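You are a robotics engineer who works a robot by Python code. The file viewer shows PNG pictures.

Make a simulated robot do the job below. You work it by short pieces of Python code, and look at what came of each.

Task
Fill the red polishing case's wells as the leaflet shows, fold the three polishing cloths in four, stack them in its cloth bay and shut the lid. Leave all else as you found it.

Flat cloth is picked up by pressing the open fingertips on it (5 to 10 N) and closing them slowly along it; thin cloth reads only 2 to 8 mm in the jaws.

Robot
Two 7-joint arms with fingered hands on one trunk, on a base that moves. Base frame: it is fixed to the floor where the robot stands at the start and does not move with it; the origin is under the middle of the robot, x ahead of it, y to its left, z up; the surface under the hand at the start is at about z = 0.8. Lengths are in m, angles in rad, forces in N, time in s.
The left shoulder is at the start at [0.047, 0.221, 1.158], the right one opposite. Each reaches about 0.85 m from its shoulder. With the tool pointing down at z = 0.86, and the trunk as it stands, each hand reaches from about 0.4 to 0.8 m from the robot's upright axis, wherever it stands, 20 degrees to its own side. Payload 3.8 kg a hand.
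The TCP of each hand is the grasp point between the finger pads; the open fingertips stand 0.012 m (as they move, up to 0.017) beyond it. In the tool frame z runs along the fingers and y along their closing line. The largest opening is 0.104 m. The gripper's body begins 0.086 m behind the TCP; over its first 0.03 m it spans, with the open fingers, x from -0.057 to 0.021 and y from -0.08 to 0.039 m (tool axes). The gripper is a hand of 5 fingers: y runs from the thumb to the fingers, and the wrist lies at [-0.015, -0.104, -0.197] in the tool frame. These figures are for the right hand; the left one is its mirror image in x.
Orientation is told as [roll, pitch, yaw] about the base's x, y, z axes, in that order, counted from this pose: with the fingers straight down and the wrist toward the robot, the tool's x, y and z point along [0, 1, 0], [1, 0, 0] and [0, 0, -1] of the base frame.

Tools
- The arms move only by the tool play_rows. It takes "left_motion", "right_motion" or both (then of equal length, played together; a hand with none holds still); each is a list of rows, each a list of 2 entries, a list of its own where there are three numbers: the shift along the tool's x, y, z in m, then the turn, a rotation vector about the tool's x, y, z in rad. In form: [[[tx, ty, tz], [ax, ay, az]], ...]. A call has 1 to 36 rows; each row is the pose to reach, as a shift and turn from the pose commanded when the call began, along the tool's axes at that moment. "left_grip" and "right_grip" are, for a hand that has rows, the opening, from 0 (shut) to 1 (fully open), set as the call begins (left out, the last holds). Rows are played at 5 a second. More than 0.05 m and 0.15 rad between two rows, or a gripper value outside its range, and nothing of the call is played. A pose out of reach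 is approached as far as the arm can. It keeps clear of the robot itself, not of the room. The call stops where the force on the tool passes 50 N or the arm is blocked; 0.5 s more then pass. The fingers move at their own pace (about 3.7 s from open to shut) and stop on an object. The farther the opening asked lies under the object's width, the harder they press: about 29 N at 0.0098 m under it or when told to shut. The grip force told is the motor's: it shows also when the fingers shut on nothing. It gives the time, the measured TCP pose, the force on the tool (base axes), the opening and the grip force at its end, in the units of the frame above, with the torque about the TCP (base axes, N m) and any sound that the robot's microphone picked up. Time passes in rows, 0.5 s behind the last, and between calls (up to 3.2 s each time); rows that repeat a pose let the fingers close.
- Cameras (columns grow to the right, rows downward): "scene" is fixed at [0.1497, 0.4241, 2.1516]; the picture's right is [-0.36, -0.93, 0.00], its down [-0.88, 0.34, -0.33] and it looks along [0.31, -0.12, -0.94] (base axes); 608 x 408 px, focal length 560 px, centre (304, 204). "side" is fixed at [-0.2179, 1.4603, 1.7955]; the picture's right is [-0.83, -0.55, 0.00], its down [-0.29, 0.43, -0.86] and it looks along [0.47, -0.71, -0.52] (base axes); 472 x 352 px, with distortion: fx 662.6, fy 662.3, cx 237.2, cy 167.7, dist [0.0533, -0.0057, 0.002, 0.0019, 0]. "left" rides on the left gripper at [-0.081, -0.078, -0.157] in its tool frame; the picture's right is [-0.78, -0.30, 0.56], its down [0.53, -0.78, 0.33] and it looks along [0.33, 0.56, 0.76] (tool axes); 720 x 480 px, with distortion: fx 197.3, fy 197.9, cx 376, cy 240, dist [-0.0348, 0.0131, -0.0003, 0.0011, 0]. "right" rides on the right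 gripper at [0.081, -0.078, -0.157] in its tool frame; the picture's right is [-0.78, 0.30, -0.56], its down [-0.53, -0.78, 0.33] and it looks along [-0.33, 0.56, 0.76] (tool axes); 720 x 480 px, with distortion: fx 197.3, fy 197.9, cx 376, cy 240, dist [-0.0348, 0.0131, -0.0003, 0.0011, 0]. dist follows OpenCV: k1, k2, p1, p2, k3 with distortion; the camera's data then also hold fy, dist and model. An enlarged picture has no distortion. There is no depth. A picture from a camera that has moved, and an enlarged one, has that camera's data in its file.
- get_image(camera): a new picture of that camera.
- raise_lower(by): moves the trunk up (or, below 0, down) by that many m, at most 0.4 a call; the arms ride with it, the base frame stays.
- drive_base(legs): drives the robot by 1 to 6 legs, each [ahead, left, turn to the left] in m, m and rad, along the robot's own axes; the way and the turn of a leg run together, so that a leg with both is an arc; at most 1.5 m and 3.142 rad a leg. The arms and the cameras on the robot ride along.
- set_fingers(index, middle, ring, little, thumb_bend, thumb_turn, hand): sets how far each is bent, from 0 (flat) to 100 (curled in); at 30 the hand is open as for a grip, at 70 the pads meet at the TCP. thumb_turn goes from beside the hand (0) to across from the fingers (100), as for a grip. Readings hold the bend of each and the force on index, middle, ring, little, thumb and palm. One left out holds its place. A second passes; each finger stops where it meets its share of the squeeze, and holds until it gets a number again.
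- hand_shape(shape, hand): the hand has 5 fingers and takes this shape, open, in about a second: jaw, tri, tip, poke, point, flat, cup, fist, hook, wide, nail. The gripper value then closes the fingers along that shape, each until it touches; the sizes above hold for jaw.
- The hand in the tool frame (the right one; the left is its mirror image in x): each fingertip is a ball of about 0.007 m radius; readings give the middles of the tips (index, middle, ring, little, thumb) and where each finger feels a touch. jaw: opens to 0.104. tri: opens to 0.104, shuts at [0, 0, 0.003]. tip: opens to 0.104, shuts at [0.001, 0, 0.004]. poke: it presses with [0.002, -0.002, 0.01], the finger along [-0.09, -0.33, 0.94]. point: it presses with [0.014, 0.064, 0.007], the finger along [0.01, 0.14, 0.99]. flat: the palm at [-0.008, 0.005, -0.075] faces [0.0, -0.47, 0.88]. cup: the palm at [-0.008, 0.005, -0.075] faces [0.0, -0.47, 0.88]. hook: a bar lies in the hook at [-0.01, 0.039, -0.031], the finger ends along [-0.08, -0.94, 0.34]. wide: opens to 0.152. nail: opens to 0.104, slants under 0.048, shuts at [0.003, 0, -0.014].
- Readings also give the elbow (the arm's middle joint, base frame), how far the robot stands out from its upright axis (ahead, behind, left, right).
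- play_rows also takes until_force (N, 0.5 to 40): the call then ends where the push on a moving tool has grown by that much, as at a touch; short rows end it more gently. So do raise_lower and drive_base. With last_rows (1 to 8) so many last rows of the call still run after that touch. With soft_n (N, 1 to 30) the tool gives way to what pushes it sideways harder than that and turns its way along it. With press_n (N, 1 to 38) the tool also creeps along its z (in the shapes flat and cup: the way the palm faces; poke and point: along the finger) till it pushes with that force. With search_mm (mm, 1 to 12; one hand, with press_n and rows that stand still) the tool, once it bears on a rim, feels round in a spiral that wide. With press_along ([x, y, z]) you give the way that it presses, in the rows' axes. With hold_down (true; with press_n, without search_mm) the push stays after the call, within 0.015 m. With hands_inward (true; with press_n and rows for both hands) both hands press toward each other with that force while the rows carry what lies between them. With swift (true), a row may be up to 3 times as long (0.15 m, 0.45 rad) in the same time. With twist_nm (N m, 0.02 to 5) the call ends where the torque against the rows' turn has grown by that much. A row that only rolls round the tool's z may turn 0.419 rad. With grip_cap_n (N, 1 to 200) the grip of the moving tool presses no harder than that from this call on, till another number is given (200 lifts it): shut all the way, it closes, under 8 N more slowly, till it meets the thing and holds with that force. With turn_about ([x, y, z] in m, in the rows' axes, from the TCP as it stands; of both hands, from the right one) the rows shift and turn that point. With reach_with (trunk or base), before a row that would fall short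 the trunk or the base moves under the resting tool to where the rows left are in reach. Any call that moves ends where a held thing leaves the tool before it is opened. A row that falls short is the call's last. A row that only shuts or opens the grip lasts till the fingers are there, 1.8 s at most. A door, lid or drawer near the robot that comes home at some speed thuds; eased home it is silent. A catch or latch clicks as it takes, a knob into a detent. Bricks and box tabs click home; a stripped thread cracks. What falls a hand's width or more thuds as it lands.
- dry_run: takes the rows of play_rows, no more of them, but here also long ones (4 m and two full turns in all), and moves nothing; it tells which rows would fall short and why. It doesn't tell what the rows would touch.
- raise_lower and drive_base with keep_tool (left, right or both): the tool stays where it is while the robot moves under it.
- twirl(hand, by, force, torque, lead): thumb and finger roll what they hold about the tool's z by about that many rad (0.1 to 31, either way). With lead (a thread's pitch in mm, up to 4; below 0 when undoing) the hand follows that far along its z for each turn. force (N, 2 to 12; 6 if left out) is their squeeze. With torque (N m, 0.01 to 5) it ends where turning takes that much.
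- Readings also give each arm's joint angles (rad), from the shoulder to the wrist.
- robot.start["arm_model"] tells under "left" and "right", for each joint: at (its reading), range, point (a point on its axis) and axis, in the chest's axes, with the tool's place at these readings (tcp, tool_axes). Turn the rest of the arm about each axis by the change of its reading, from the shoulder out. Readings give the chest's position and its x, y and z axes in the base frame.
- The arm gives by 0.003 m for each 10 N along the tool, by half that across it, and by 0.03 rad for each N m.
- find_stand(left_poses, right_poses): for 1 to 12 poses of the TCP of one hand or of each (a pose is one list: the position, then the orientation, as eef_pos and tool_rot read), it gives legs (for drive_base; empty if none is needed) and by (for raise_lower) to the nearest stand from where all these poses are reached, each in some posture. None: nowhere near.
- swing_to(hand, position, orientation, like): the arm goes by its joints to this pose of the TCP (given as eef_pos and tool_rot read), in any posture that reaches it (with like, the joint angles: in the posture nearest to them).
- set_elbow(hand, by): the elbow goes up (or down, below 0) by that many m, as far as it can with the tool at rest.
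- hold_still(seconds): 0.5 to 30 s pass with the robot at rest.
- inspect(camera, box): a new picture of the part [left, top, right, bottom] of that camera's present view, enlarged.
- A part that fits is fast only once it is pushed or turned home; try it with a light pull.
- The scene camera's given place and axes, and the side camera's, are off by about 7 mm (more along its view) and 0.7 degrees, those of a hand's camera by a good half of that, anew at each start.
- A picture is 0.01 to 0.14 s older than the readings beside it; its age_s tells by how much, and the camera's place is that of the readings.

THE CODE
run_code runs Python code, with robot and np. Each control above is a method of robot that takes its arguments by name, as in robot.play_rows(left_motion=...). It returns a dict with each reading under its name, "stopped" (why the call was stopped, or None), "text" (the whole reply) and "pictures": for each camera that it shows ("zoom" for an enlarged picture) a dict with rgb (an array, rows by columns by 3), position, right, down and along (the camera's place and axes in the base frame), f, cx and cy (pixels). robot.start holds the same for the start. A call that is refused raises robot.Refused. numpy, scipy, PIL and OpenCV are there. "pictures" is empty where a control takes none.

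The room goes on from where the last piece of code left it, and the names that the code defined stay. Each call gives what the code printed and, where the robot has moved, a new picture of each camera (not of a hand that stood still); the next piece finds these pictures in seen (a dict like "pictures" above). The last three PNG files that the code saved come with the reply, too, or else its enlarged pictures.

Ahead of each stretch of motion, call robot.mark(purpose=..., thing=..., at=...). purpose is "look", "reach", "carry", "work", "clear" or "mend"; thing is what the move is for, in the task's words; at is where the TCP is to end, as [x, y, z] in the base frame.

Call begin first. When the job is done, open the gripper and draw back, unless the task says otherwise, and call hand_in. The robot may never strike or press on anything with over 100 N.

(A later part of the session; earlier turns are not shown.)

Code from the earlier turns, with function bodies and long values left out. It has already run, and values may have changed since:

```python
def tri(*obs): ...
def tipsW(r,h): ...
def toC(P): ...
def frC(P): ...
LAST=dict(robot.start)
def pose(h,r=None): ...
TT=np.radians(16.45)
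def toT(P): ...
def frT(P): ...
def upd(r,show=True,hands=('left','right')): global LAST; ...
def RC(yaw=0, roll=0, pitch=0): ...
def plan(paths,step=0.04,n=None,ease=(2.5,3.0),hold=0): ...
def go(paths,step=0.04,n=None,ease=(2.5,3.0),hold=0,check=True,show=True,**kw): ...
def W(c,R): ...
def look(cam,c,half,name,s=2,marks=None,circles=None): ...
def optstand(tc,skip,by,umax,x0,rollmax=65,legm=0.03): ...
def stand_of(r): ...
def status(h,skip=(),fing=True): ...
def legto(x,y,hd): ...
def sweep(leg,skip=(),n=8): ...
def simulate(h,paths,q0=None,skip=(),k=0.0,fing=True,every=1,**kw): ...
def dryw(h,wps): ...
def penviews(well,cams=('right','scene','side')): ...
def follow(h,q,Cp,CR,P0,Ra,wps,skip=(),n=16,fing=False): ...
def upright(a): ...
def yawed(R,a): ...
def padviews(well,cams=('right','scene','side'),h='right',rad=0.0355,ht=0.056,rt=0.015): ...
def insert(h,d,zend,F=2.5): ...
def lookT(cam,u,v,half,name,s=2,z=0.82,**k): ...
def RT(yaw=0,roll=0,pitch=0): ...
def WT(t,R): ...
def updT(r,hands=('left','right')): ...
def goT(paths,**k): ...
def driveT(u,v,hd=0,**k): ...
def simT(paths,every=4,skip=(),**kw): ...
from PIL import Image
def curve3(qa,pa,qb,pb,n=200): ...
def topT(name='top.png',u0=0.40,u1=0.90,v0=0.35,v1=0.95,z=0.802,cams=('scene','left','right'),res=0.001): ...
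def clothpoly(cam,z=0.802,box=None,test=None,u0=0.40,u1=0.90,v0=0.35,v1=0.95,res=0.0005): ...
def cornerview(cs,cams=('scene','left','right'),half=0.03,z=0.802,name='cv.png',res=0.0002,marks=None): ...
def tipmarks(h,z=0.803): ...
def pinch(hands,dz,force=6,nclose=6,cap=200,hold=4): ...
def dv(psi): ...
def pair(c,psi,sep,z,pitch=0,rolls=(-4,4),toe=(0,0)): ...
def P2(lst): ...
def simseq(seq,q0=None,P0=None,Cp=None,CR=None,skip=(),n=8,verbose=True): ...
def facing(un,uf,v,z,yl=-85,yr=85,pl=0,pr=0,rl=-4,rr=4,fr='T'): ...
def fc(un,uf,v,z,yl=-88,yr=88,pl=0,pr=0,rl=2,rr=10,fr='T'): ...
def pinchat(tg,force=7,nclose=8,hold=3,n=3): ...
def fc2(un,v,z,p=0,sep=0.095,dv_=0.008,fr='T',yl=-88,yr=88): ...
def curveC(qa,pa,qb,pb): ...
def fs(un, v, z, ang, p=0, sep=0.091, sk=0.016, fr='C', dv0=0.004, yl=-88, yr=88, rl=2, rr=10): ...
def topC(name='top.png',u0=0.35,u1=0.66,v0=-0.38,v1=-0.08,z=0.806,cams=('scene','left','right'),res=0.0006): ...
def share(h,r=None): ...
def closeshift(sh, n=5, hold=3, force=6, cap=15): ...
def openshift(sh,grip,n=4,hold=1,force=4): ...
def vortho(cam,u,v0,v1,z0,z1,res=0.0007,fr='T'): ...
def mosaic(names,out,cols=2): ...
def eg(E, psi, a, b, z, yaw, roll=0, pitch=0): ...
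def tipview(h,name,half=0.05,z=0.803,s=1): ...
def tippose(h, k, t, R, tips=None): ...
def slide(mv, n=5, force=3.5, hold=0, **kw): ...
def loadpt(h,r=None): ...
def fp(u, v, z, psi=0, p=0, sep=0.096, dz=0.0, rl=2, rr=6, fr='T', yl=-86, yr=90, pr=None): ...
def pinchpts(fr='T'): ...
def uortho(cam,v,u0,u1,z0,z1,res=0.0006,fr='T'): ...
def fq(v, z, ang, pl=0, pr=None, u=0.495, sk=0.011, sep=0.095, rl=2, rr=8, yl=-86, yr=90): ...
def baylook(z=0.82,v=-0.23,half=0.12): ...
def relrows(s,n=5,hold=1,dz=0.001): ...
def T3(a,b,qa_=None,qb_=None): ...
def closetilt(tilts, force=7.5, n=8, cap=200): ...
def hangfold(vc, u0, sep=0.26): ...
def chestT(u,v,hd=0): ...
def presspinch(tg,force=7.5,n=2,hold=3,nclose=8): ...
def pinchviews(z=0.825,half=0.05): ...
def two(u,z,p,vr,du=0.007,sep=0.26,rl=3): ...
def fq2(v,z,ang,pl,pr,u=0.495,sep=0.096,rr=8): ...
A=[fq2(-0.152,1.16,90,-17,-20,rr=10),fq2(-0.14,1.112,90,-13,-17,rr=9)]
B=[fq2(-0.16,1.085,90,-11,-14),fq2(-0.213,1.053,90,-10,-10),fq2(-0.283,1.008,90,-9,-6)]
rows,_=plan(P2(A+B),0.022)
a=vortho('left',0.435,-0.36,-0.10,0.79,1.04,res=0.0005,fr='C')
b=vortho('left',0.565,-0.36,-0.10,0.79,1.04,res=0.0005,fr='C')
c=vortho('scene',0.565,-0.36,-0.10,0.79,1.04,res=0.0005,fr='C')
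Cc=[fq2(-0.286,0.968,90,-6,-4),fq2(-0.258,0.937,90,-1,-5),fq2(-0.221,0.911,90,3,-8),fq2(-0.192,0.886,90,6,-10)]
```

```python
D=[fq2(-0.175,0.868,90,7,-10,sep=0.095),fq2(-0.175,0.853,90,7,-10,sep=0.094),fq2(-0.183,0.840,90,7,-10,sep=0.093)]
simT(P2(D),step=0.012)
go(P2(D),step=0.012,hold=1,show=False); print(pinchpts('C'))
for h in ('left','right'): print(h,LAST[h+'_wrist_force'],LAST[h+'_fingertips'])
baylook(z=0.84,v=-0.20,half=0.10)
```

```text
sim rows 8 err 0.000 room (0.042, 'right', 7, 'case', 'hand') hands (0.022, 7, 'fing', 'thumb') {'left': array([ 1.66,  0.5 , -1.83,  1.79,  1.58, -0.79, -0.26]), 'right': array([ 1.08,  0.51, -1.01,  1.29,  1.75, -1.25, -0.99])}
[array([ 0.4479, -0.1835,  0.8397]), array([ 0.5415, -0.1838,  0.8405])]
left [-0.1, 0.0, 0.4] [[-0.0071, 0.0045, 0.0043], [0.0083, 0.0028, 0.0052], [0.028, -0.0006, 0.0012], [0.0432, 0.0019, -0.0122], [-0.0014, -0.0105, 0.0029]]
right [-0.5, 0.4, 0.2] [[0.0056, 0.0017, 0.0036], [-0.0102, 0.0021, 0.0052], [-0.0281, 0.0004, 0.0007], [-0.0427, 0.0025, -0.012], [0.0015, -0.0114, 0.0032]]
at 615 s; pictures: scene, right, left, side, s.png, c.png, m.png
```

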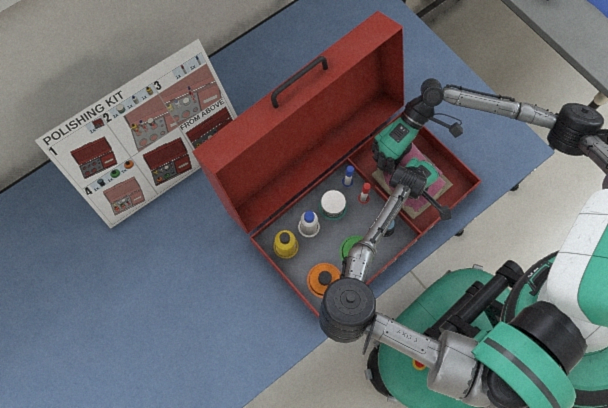

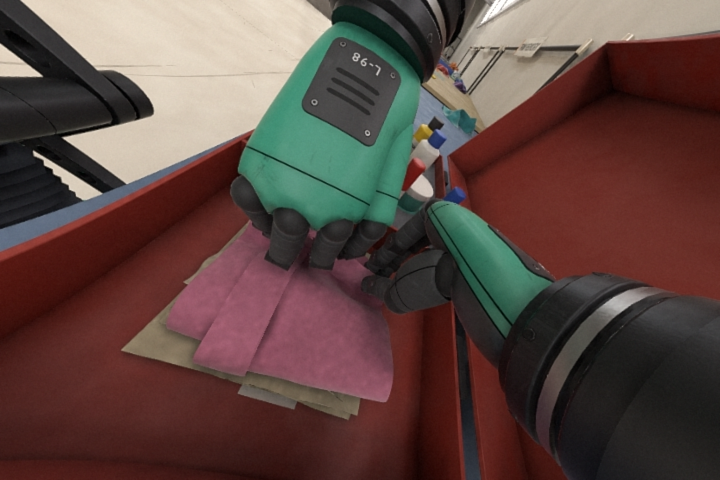

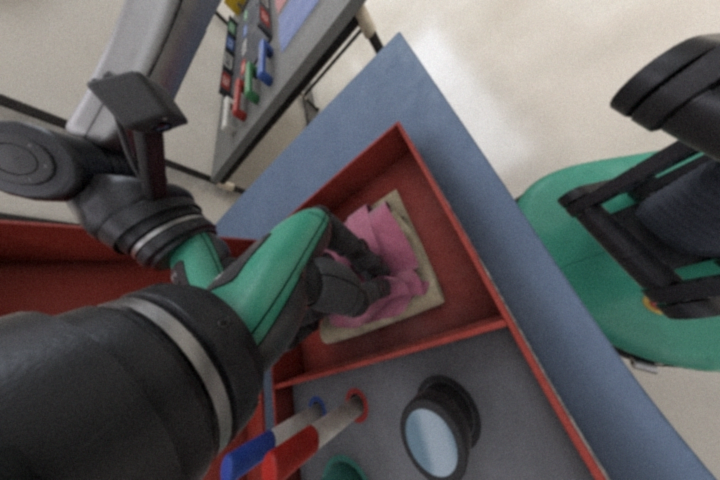

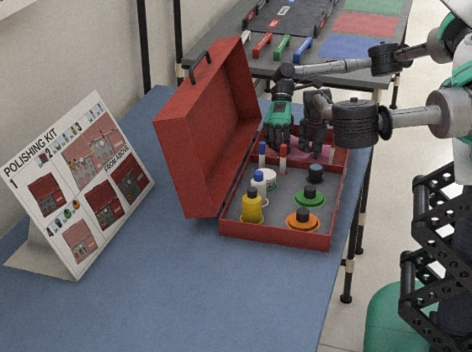

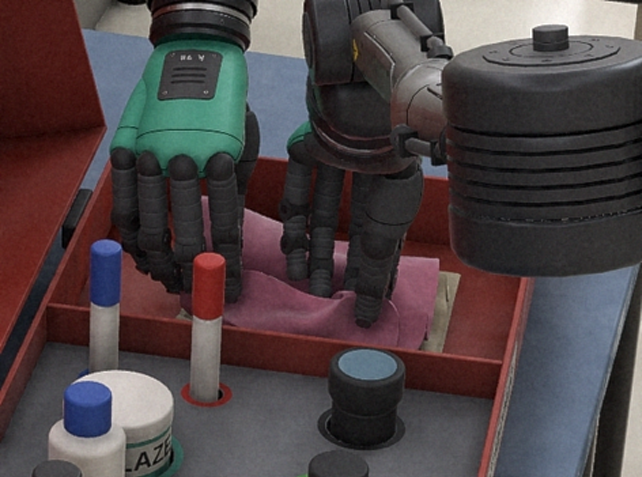

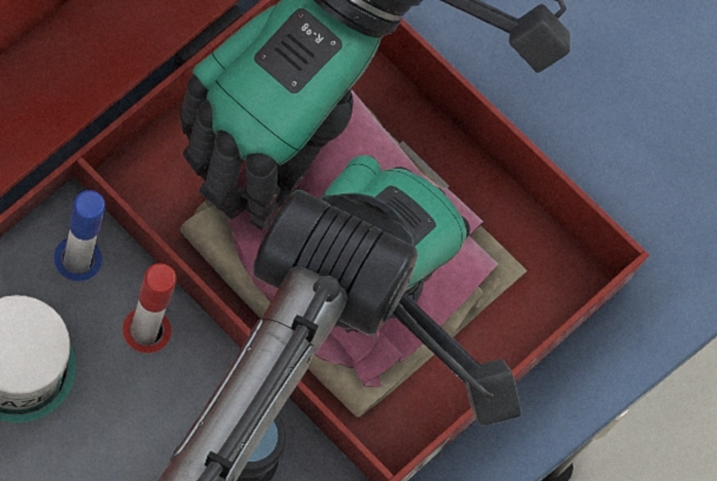

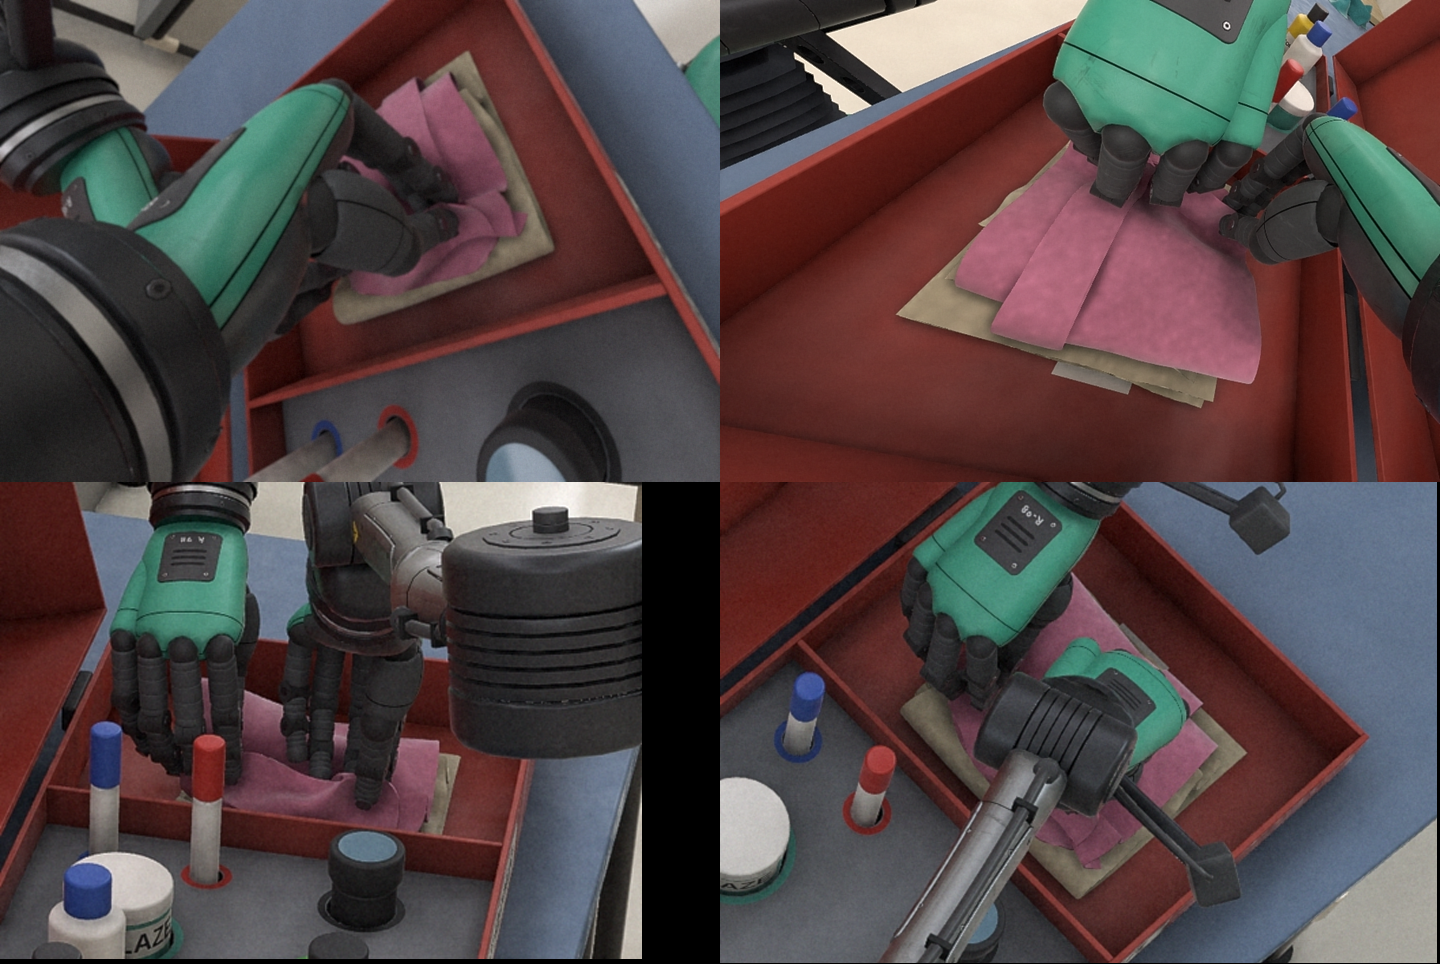

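```python
robot.mark(purpose='clear',thing='pink polishing cloth',at=[float(x) for x in frC([0.46,-0.11,0.99])])
r=upd(robot.play_rows(left_motion=relrows(-0.009,dz=0.0005),right_motion=relrows(0.009,dz=0.0005),left_grip=0.32,right_grip=0.32),False)
print([ (h,r[h+'_wrist_force'],r[h+'_gripper_width']) for h in ('left','right')], r['stopped'])
pl_,pr_=pose('left'),pose('right')
L=[(pl_[0]+[0,0,0.05],pl_[1]),W([0.45,-0.14,0.95],RC(-75,0,0)),W([0.46,-0.11,0.99],RC(-45,0,-3))]
Rr=[(pr_[0]+[0,0,0.052],pr_[1]),W([0.53,-0.25,0.955],RC(75,6,-6)),W([0.50,-0.335,0.99],RC(40,4,-3))]
simT({'left':L,'right':Rr},step=0.04)
```

```text
[('left', [-0.3, -0.2, 0.4], 0.034), ('right', [0.0, 0.1, -0.1], 0.0336)] None
sim rows 12 err 0.000 room (0.051, 'left', 0, 'case', 'hand') hands (0.017, 3, 'fing', 'fing') {'left': array([ 1.96,  0.91, -1.76,  2.21,  1.31, -0.89,  0.65]), 'right': array([ 1.13,  1.24, -0.87,  2.1 ,  1.49, -1.09,  0.12])}
at 617 s; pictures: scene, right, left, side
```

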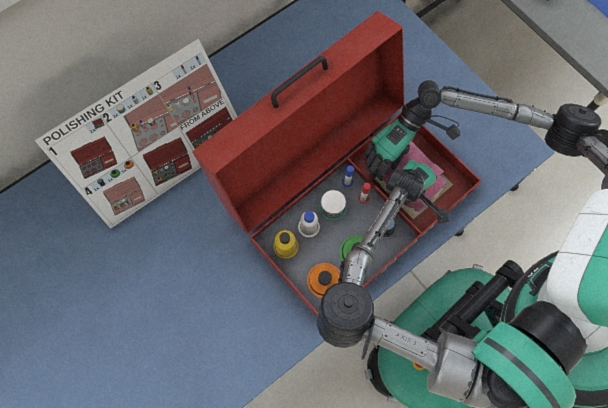

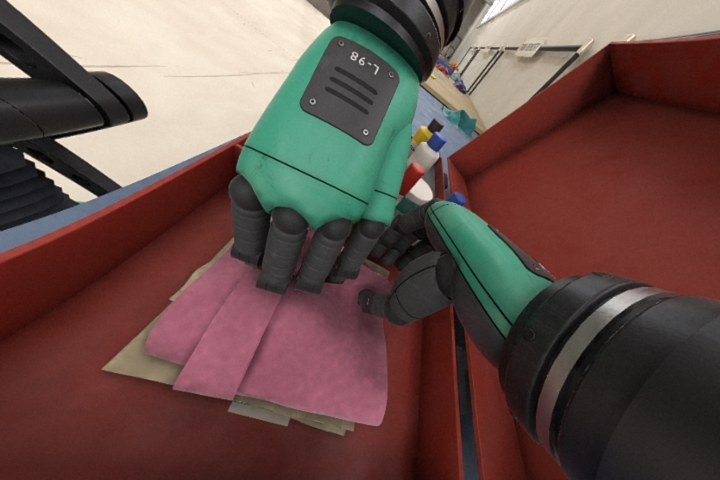

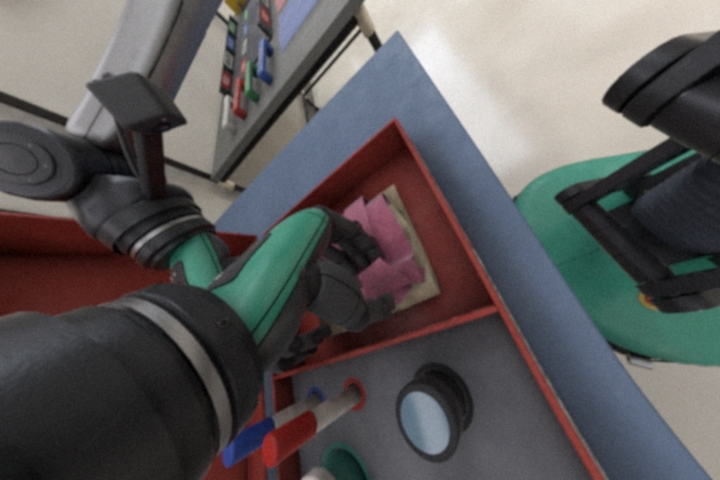

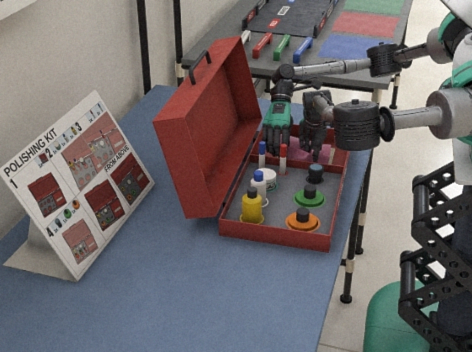

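```python
L=[(pl_[0]+[0,0,0.05]+frC([-0.004,0,0]),pl_[1]),W([0.445,-0.14,0.95],RC(-77,0,0)),W([0.46,-0.11,0.99],RC(-45,0,-3))]
Rr=[(pr_[0]+[0,0,0.052]+frC([0.003,0,0]),pr_[1]),W([0.54,-0.25,0.955],RC(77,6,-6)),W([0.50,-0.335,0.99],RC(40,4,-3))]
simT({'left':L,'right':Rr},step=0.04)
go({'left':L,'right':Rr},step=0.04,show=False,left_grip=0.36,right_grip=0.36)
baylook(z=0.83,v=-0.21,half=0.10)
topC('top.png',0.38,0.64,-0.34,-0.10,z=0.835,cams=('scene','left','right'),res=0.0005)
```

```text
sim rows 12 err 0.000 room (0.05, 'right', 0, 'lid', 'wrist') hands (0.024, 0, 'fing', 'thumb') {'left': array([ 1.96,  0.91, -1.76,  2.21,  1.31, -0.89,  0.65]), 'right': array([ 1.14,  1.25, -0.88,  2.1 ,  1.49, -1.09,  0.12])}
at 619 s; pictures: scene, right, left, side, c.png, m.png, top.png
```

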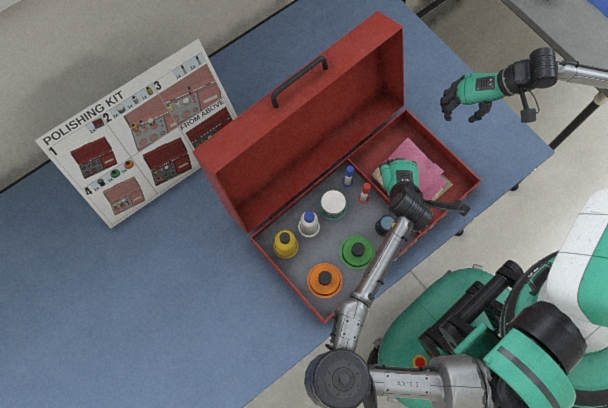

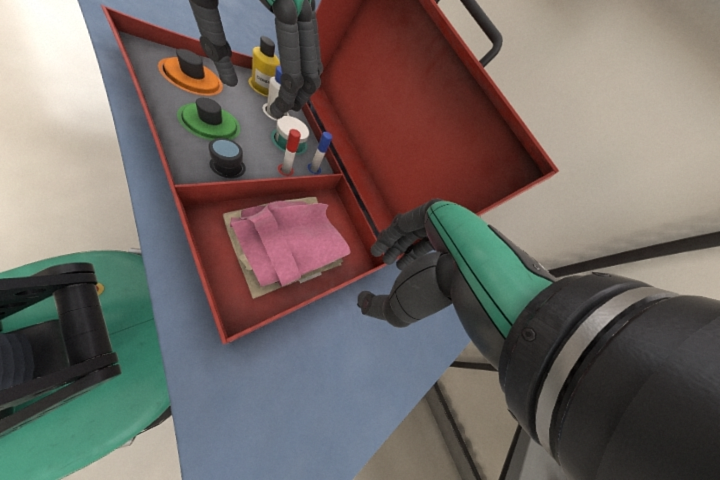

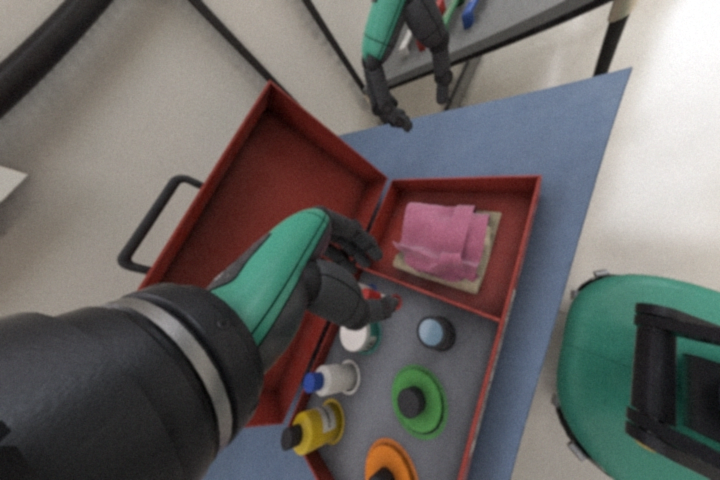

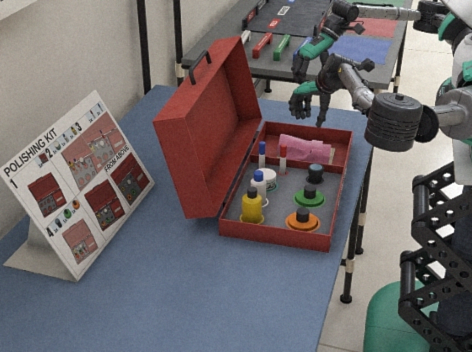

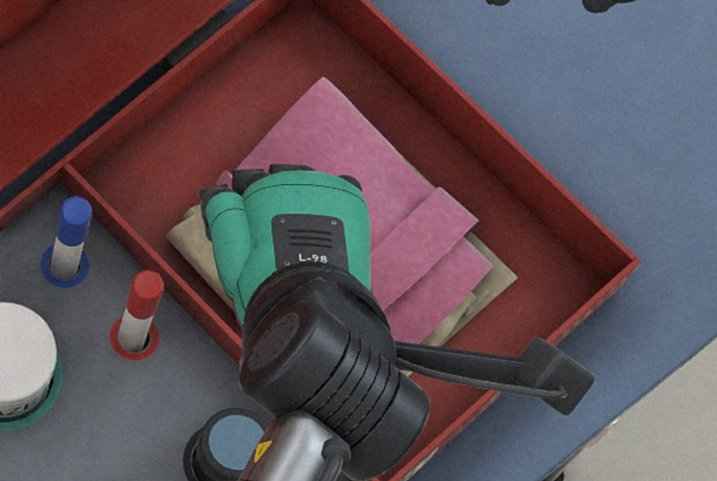

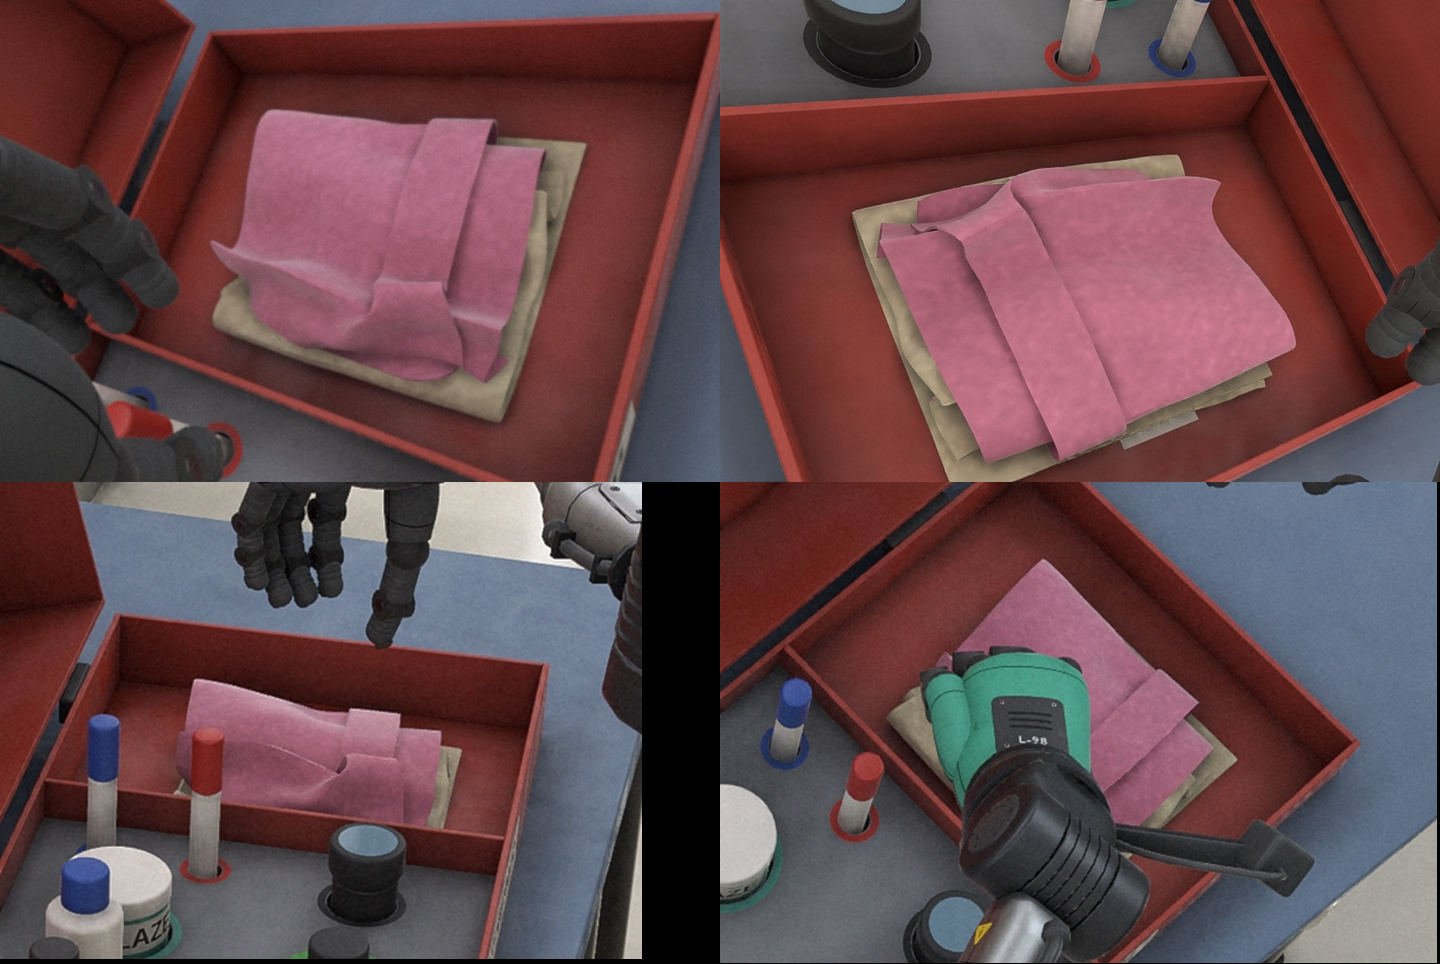

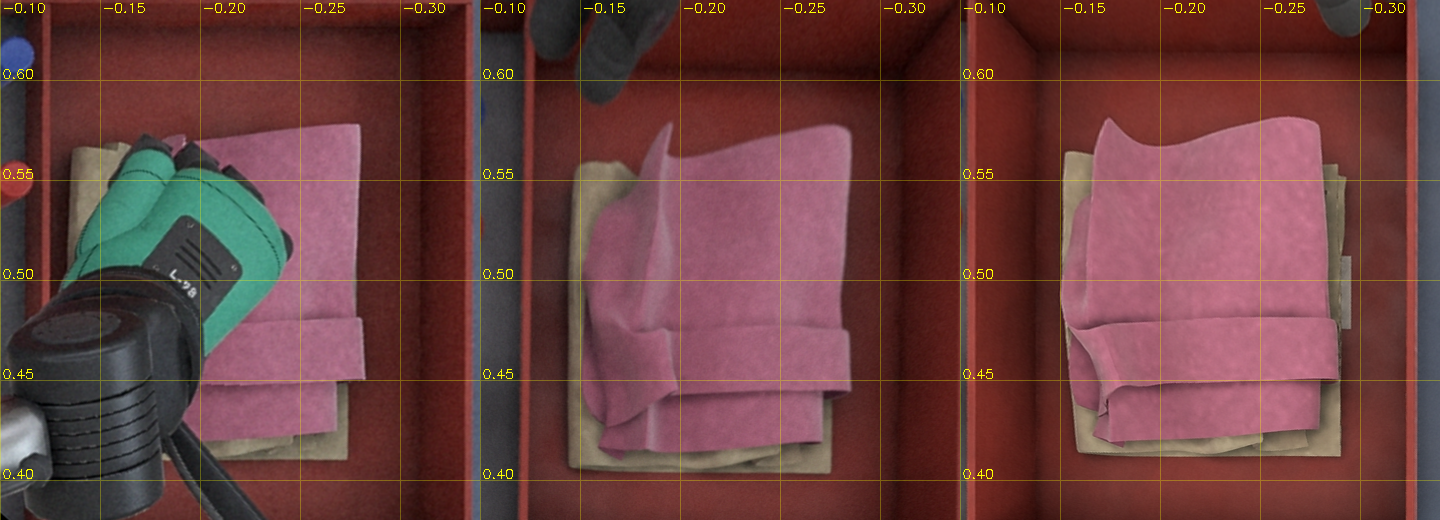

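```python
qa=look('left',frC([0.49,-0.21,0.83]),0.10,'l.png',1); qb=look('right',frC([0.49,-0.21,0.83]),0.10,'r.png',1)
for a,b in [((272,111),(1296-720,338)),((211,242),(1220-720,182)),((497,121),(1058-720,455)),((546,150),(985-720,460)),((377,282),(1010-720,183))]:
    X,e=tri((qa,*a),(qb,*b)); print(np.round(toC(X),3),np.round(e,4))
b=frT([0.10,0.99,0]); leg=legto(b[0],b[1],TT); print(leg); sweep(leg)
```

```text
[ 0.568 -0.275  0.845] [0.0081 0.0081]
[ 0.563 -0.185  0.86 ] [0.0057 0.0057]
[ 0.448 -0.282  0.826] [0.0059 0.0059]
[ 0.424 -0.272  0.82 ] [0.005 0.005]
[ 0.461 -0.177  0.876] [0.006 0.006]
[0.09713154366551266, 1.1305554204920047, -0.05789333804693275]
0.12 [ 0.04  -0.001] leg 0.267 [('left', array([0.47, 0.03, 0.99]), [('bw', 0.103, 'fing'), ('penR', 0.121, 'fing')]), ('right', array([ 0.51, -0.2 ,  0.99]), [('lid', 0.116, 'fing'), ('penR', 0.123, 'fing')])]
0.25 [0.046 0.141] leg 0.394 [('left', array([0.48, 0.17, 0.99]), [('by', 0.098, 'fing'), ('bw', 0.113, 'fing')]), ('right', array([ 0.52, -0.06,  0.99]), [('penR', 0.091, 'fing'), ('penB', 0.093, 'fing')])]
0.38 [0.052 0.282] leg 0.527 [('left', array([0.5 , 0.3 , 0.99]), [('by', 0.141, 'fing'), ('lid', 0.155, 'fing')]), ('right', array([0.53, 0.08, 0.99]), [('bw', 0.09, 'fing'), ('lid', 0.093, 'fing')])]
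0.50 [0.06  0.424] leg 0.662 [('left', array([0.51, 0.44, 0.99]), [('table', 0.205, 'thumb'), ('lid', 0.238, 'fing')]), ('right', array([0.55, 0.22, 0.99]), [('lid', 0.08, 'fing'), ('by', 0.094, 'fing')])]
0.62 [0.068 0.566] leg 0.799 [('left', array([0.53, 0.58, 0.99]), [('table', 0.205, 'thumb'), ('lid', 0.354, 'fing')]), ('right', array([0.56, 0.35, 0.99]), [('lid', 0.138, 'fing'), ('by', 0.174, 'thumb')])]
0.75 [0.078 0.707] leg 0.936 [('left', array([0.55, 0.72, 0.99]), [('table', 0.205, 'thumb'), ('lid', 0.482, 'fing')]), ('right', array([0.58, 0.49, 0.99]), [('table', 0.203, 'fing'), ('case', 0.228, 'elbow')])]
0.88 [0.088 0.849] leg 1.074 [('left', array([0.56, 0.86, 0.99]), [('table', 0.205, 'thumb'), ('wall', 0.578, 'fing')]), ('right', array([0.59, 0.63, 0.99]), [('table', 0.203, 'fing'), ('case', 0.255, 'elbow')])]
1.00 [0.1  0.99] leg 1.213 [('left', array([0.58, 0.99, 0.99]), [('table', 0.205, 'thumb'), ('wall', 0.566, 'fing')]), ('right', array([0.61, 0.77, 0.99]), [('table', 0.203, 'fing'), ('case', 0.333, 'elbow')])]
at 619 s; pictures: l.png, r.png
```

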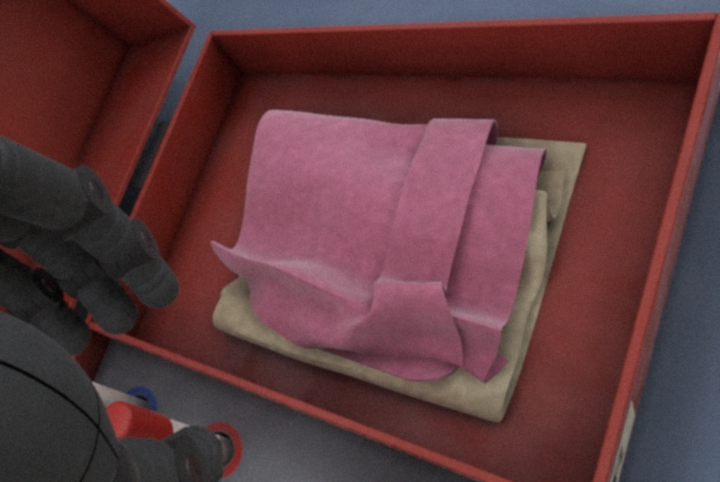

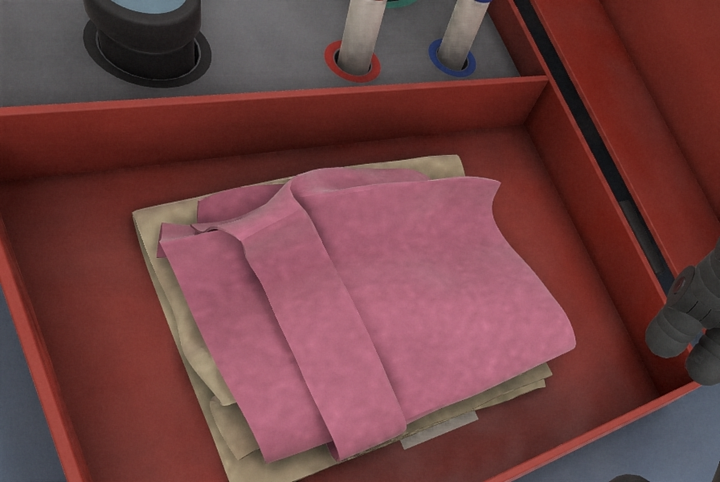

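```python
robot.mark(purpose='reach',thing='teal polishing cloth',at=[float(x) for x in frT([0.77,0.94,0.816])])
driveT(0.11,1.02)
topT('top.png',0.60,0.98,0.86,1.20,z=0.81,cams=('left','right'),res=0.0005)
qa=lookT('left',0.78,1.02,0.14,'l.png',s=1,z=0.815); qb=lookT('right',0.78,1.02,0.14,'r.png',s=1,z=0.815)
mosaic(['l.png','r.png'],'m.png')
```

```text
t=625.6 stopped=None
 left T[0.5427 1.0595 0.9895] rot[ -0.3  -2.9 -46. ] F[-0.5  0.3  0.3] w=0.0346 ff=0.1 [0.2, 0.1, 0.0, 0.1, 0.1, 0.0] elb[0.36 1.46 1.2 ] q[ 1.97  0.91 -1.77  2.22  1.31 -0.89  0.65]
 right T[0.5785 0.8331 0.9903] rot[ 4.3 -2.7 38.3] F[ 0.2  0.7 -0.1] w=0.0367 ff=0.1 [0.1, 0.0, 0.0, 0.0, 0.0, 0.1] elb[0.26 0.54 1.11] q[ 1.13  1.24 -0.87  2.1   1.49 -1.09  0.13]
base [0.1092 1.0282] -0.6363648543892785
at 626 s; pictures: scene, right, left, side, l.png, r.png, m.png
```

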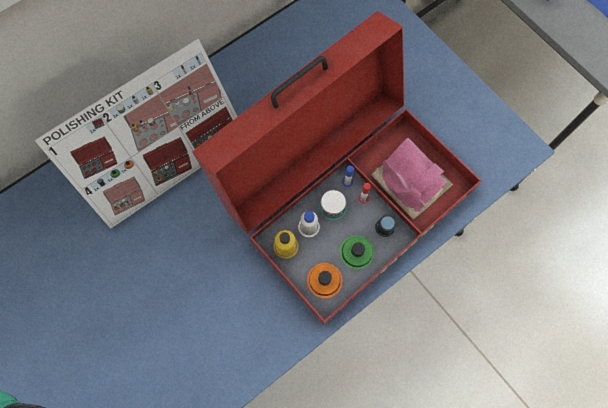

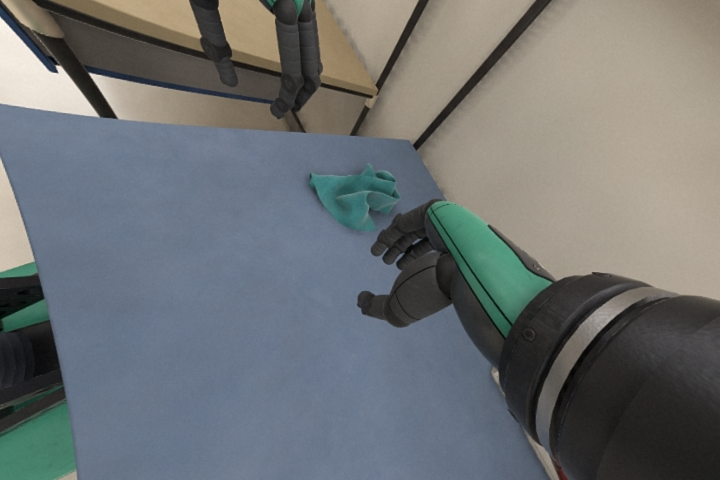

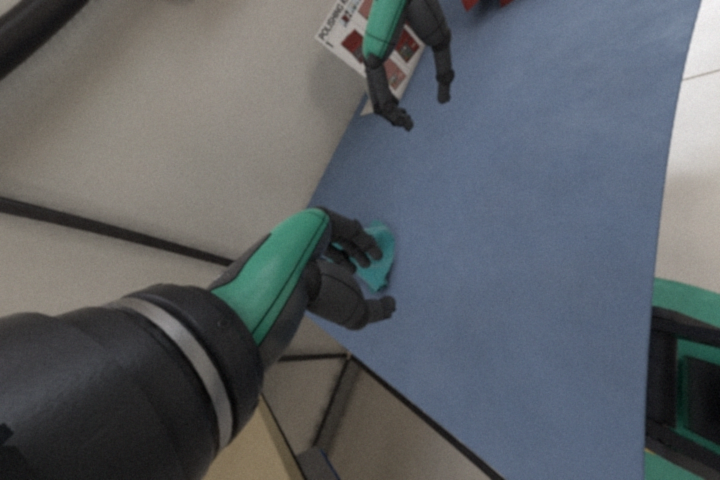

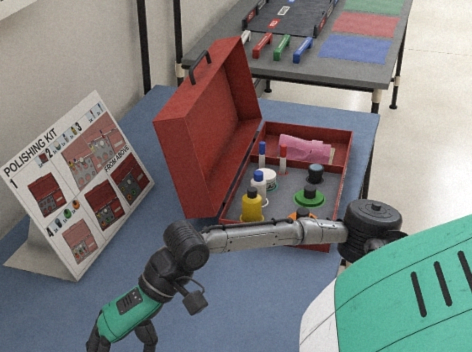

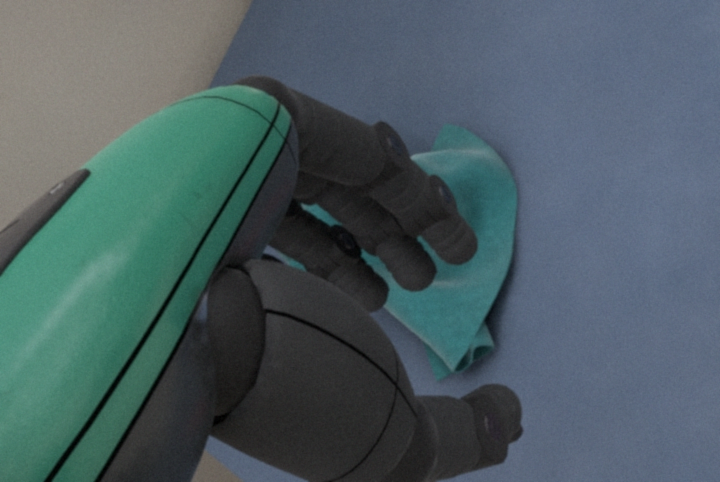

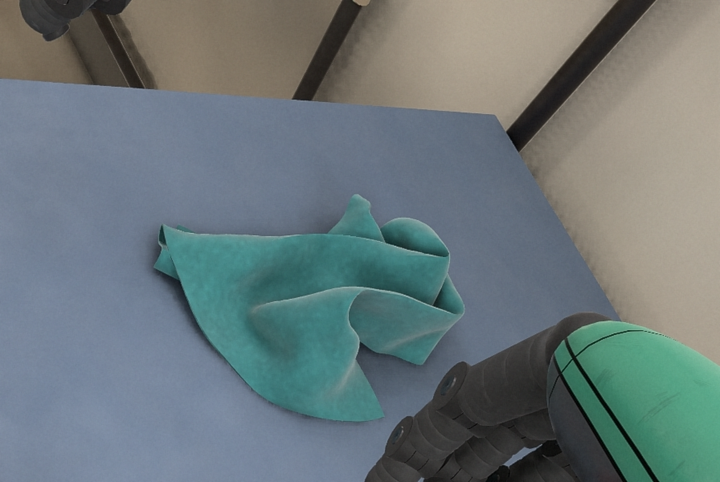

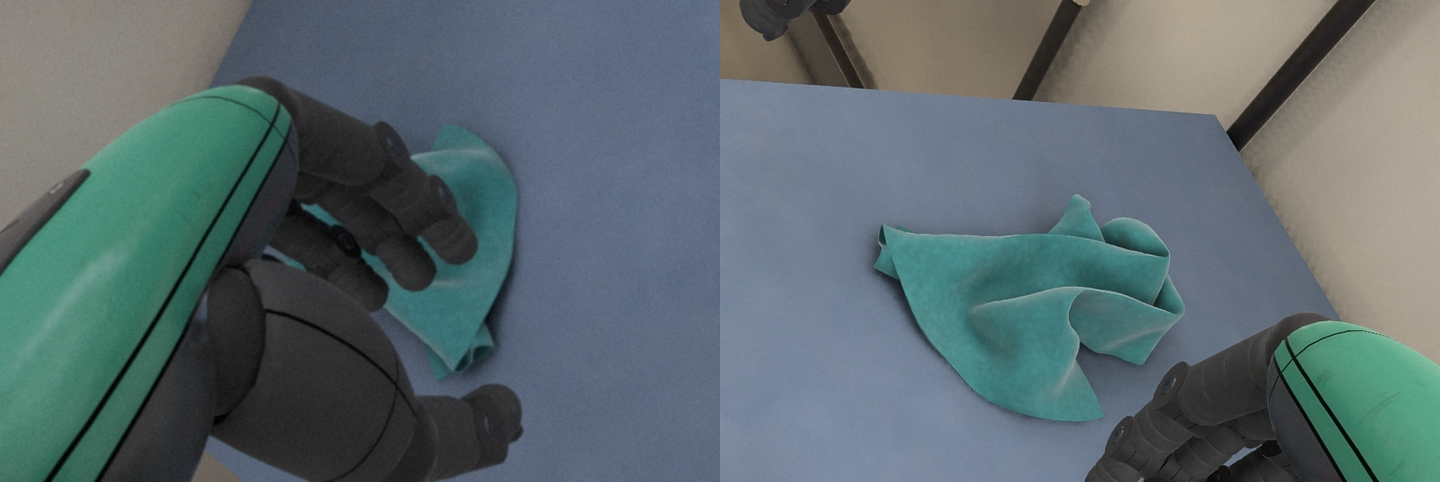

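View /workdir/runs/start0/top.png

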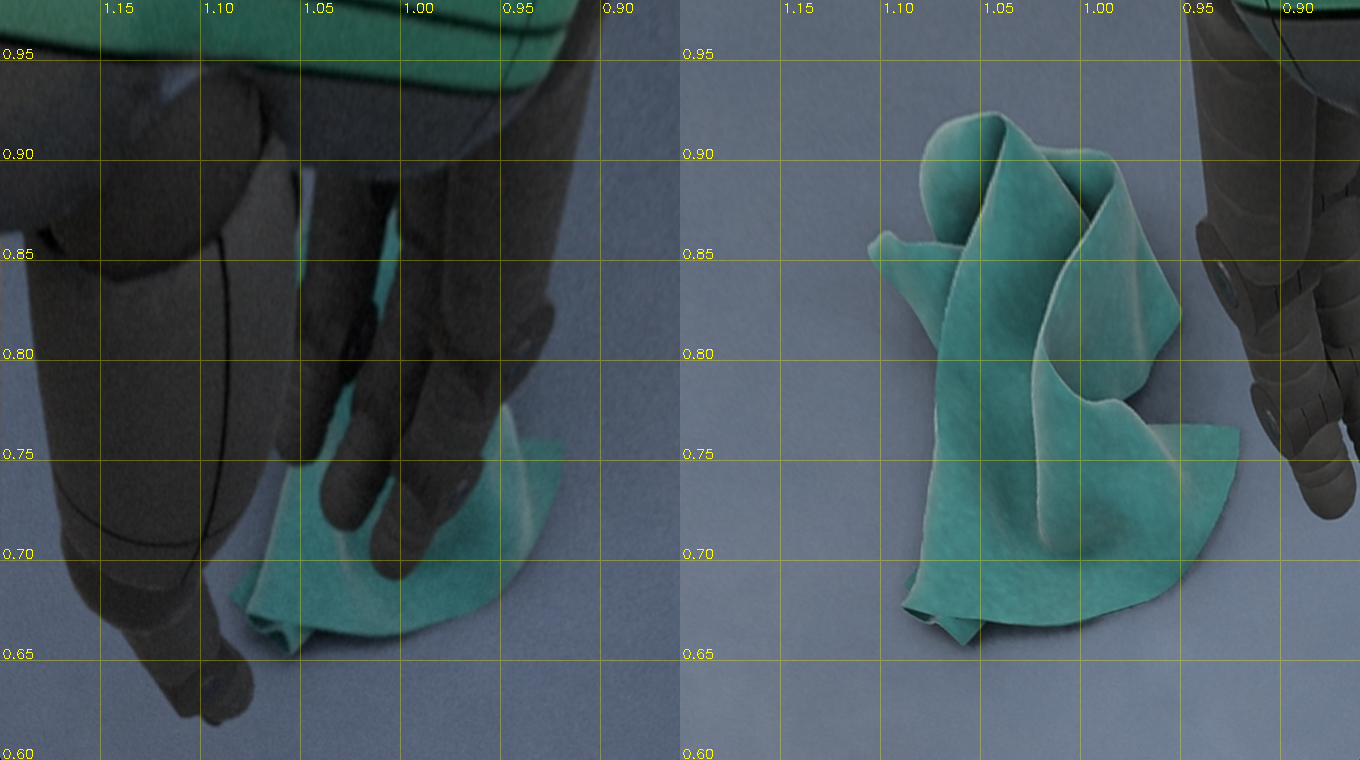

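```python
qb=lookT('right',0.77,1.01,0.095,'r.png',s=1.6,z=0.815)
topT('top2.png',0.68,0.85,0.88,1.05,z=0.802,cams=('left','right'),res=0.0003)
```

```text
at 626 s; pictures: r.png, top2.png
```

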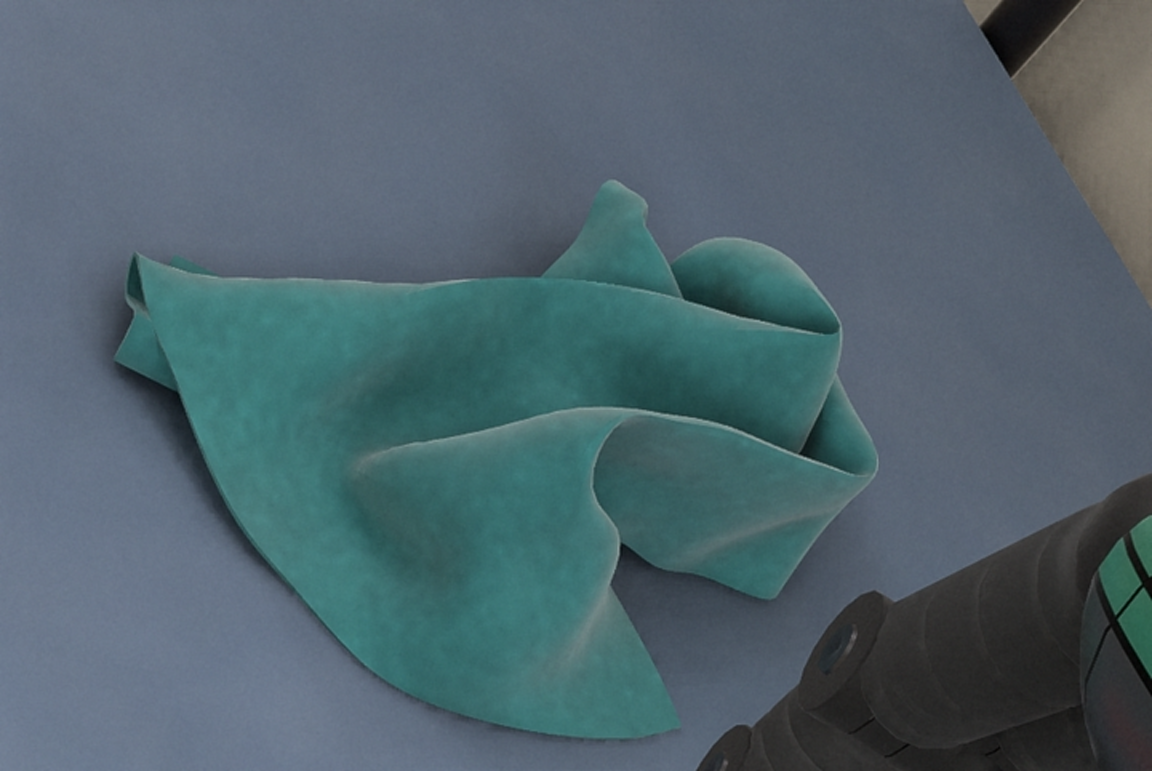

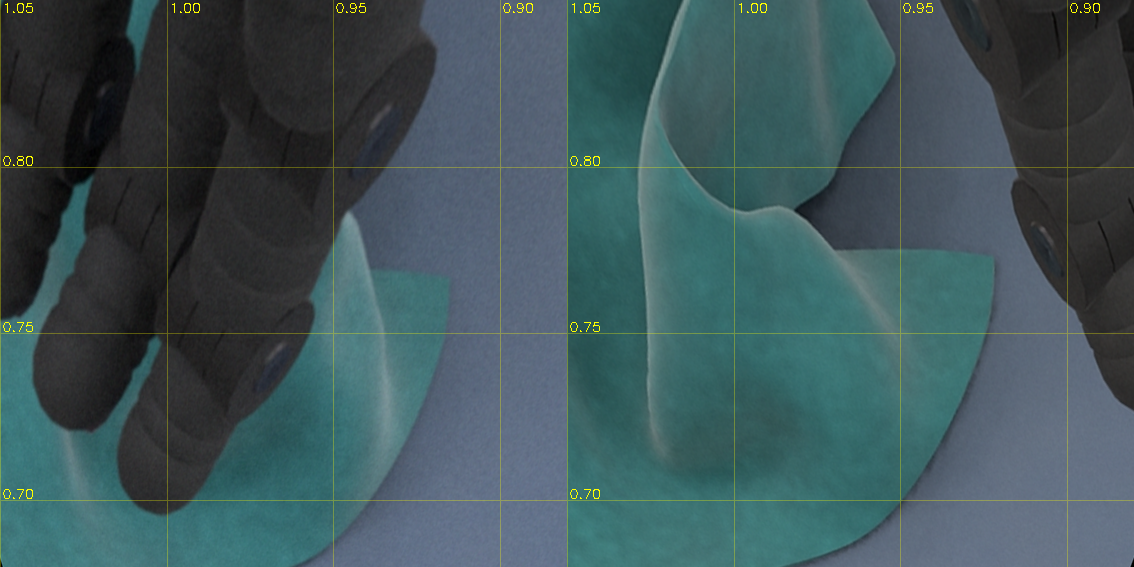

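```python
g=WT([0.738,0.948,0.845],RT(-18,2,-1))
path={'right':[WT([0.69,0.905,0.93],RT(5,3,-2)),g]}
simT(path,step=0.04)
goT(path,step=0.04)
tipview('right','r.png',half=0.06,z=0.803)
topT('top2.png',0.66,0.83,0.88,1.05,z=0.802,cams=('left','right'),res=0.0003)
print(np.round(toT(tipsW(LAST,'right')),4))
```

```text
sim rows 11 err 0.000 room (0.094, 'right', 10, 'table', 'hand') hands (0.015, 10, 'fing', 'wrist') {'right': array([ 1.2 ,  0.38, -1.2 ,  1.4 ,  0.47, -1.38,  1.26])}
t=628.2 stopped=None
 right T[0.7375 0.9474 0.8453] rot[  2.1  -0.9 -17.9] F[-0.3  0.3  0. ] w=0.0369 ff=0.0 [0.0, 0.1, 0.0, 0.0, 0.1, 0.0] elb[0.4  0.72 1.03] q[ 1.19  0.38 -1.19  1.4   0.46 -1.38  1.25]
[[0.7646 0.9458 0.8418]
 [0.7587 0.9287 0.8415]
 [0.7535 0.9138 0.8448]
 [0.7503 0.8972 0.8556]
 [0.7115 0.9553 0.8424]]
at 628 s; pictures: scene, right, side, r.png, top2.png
```

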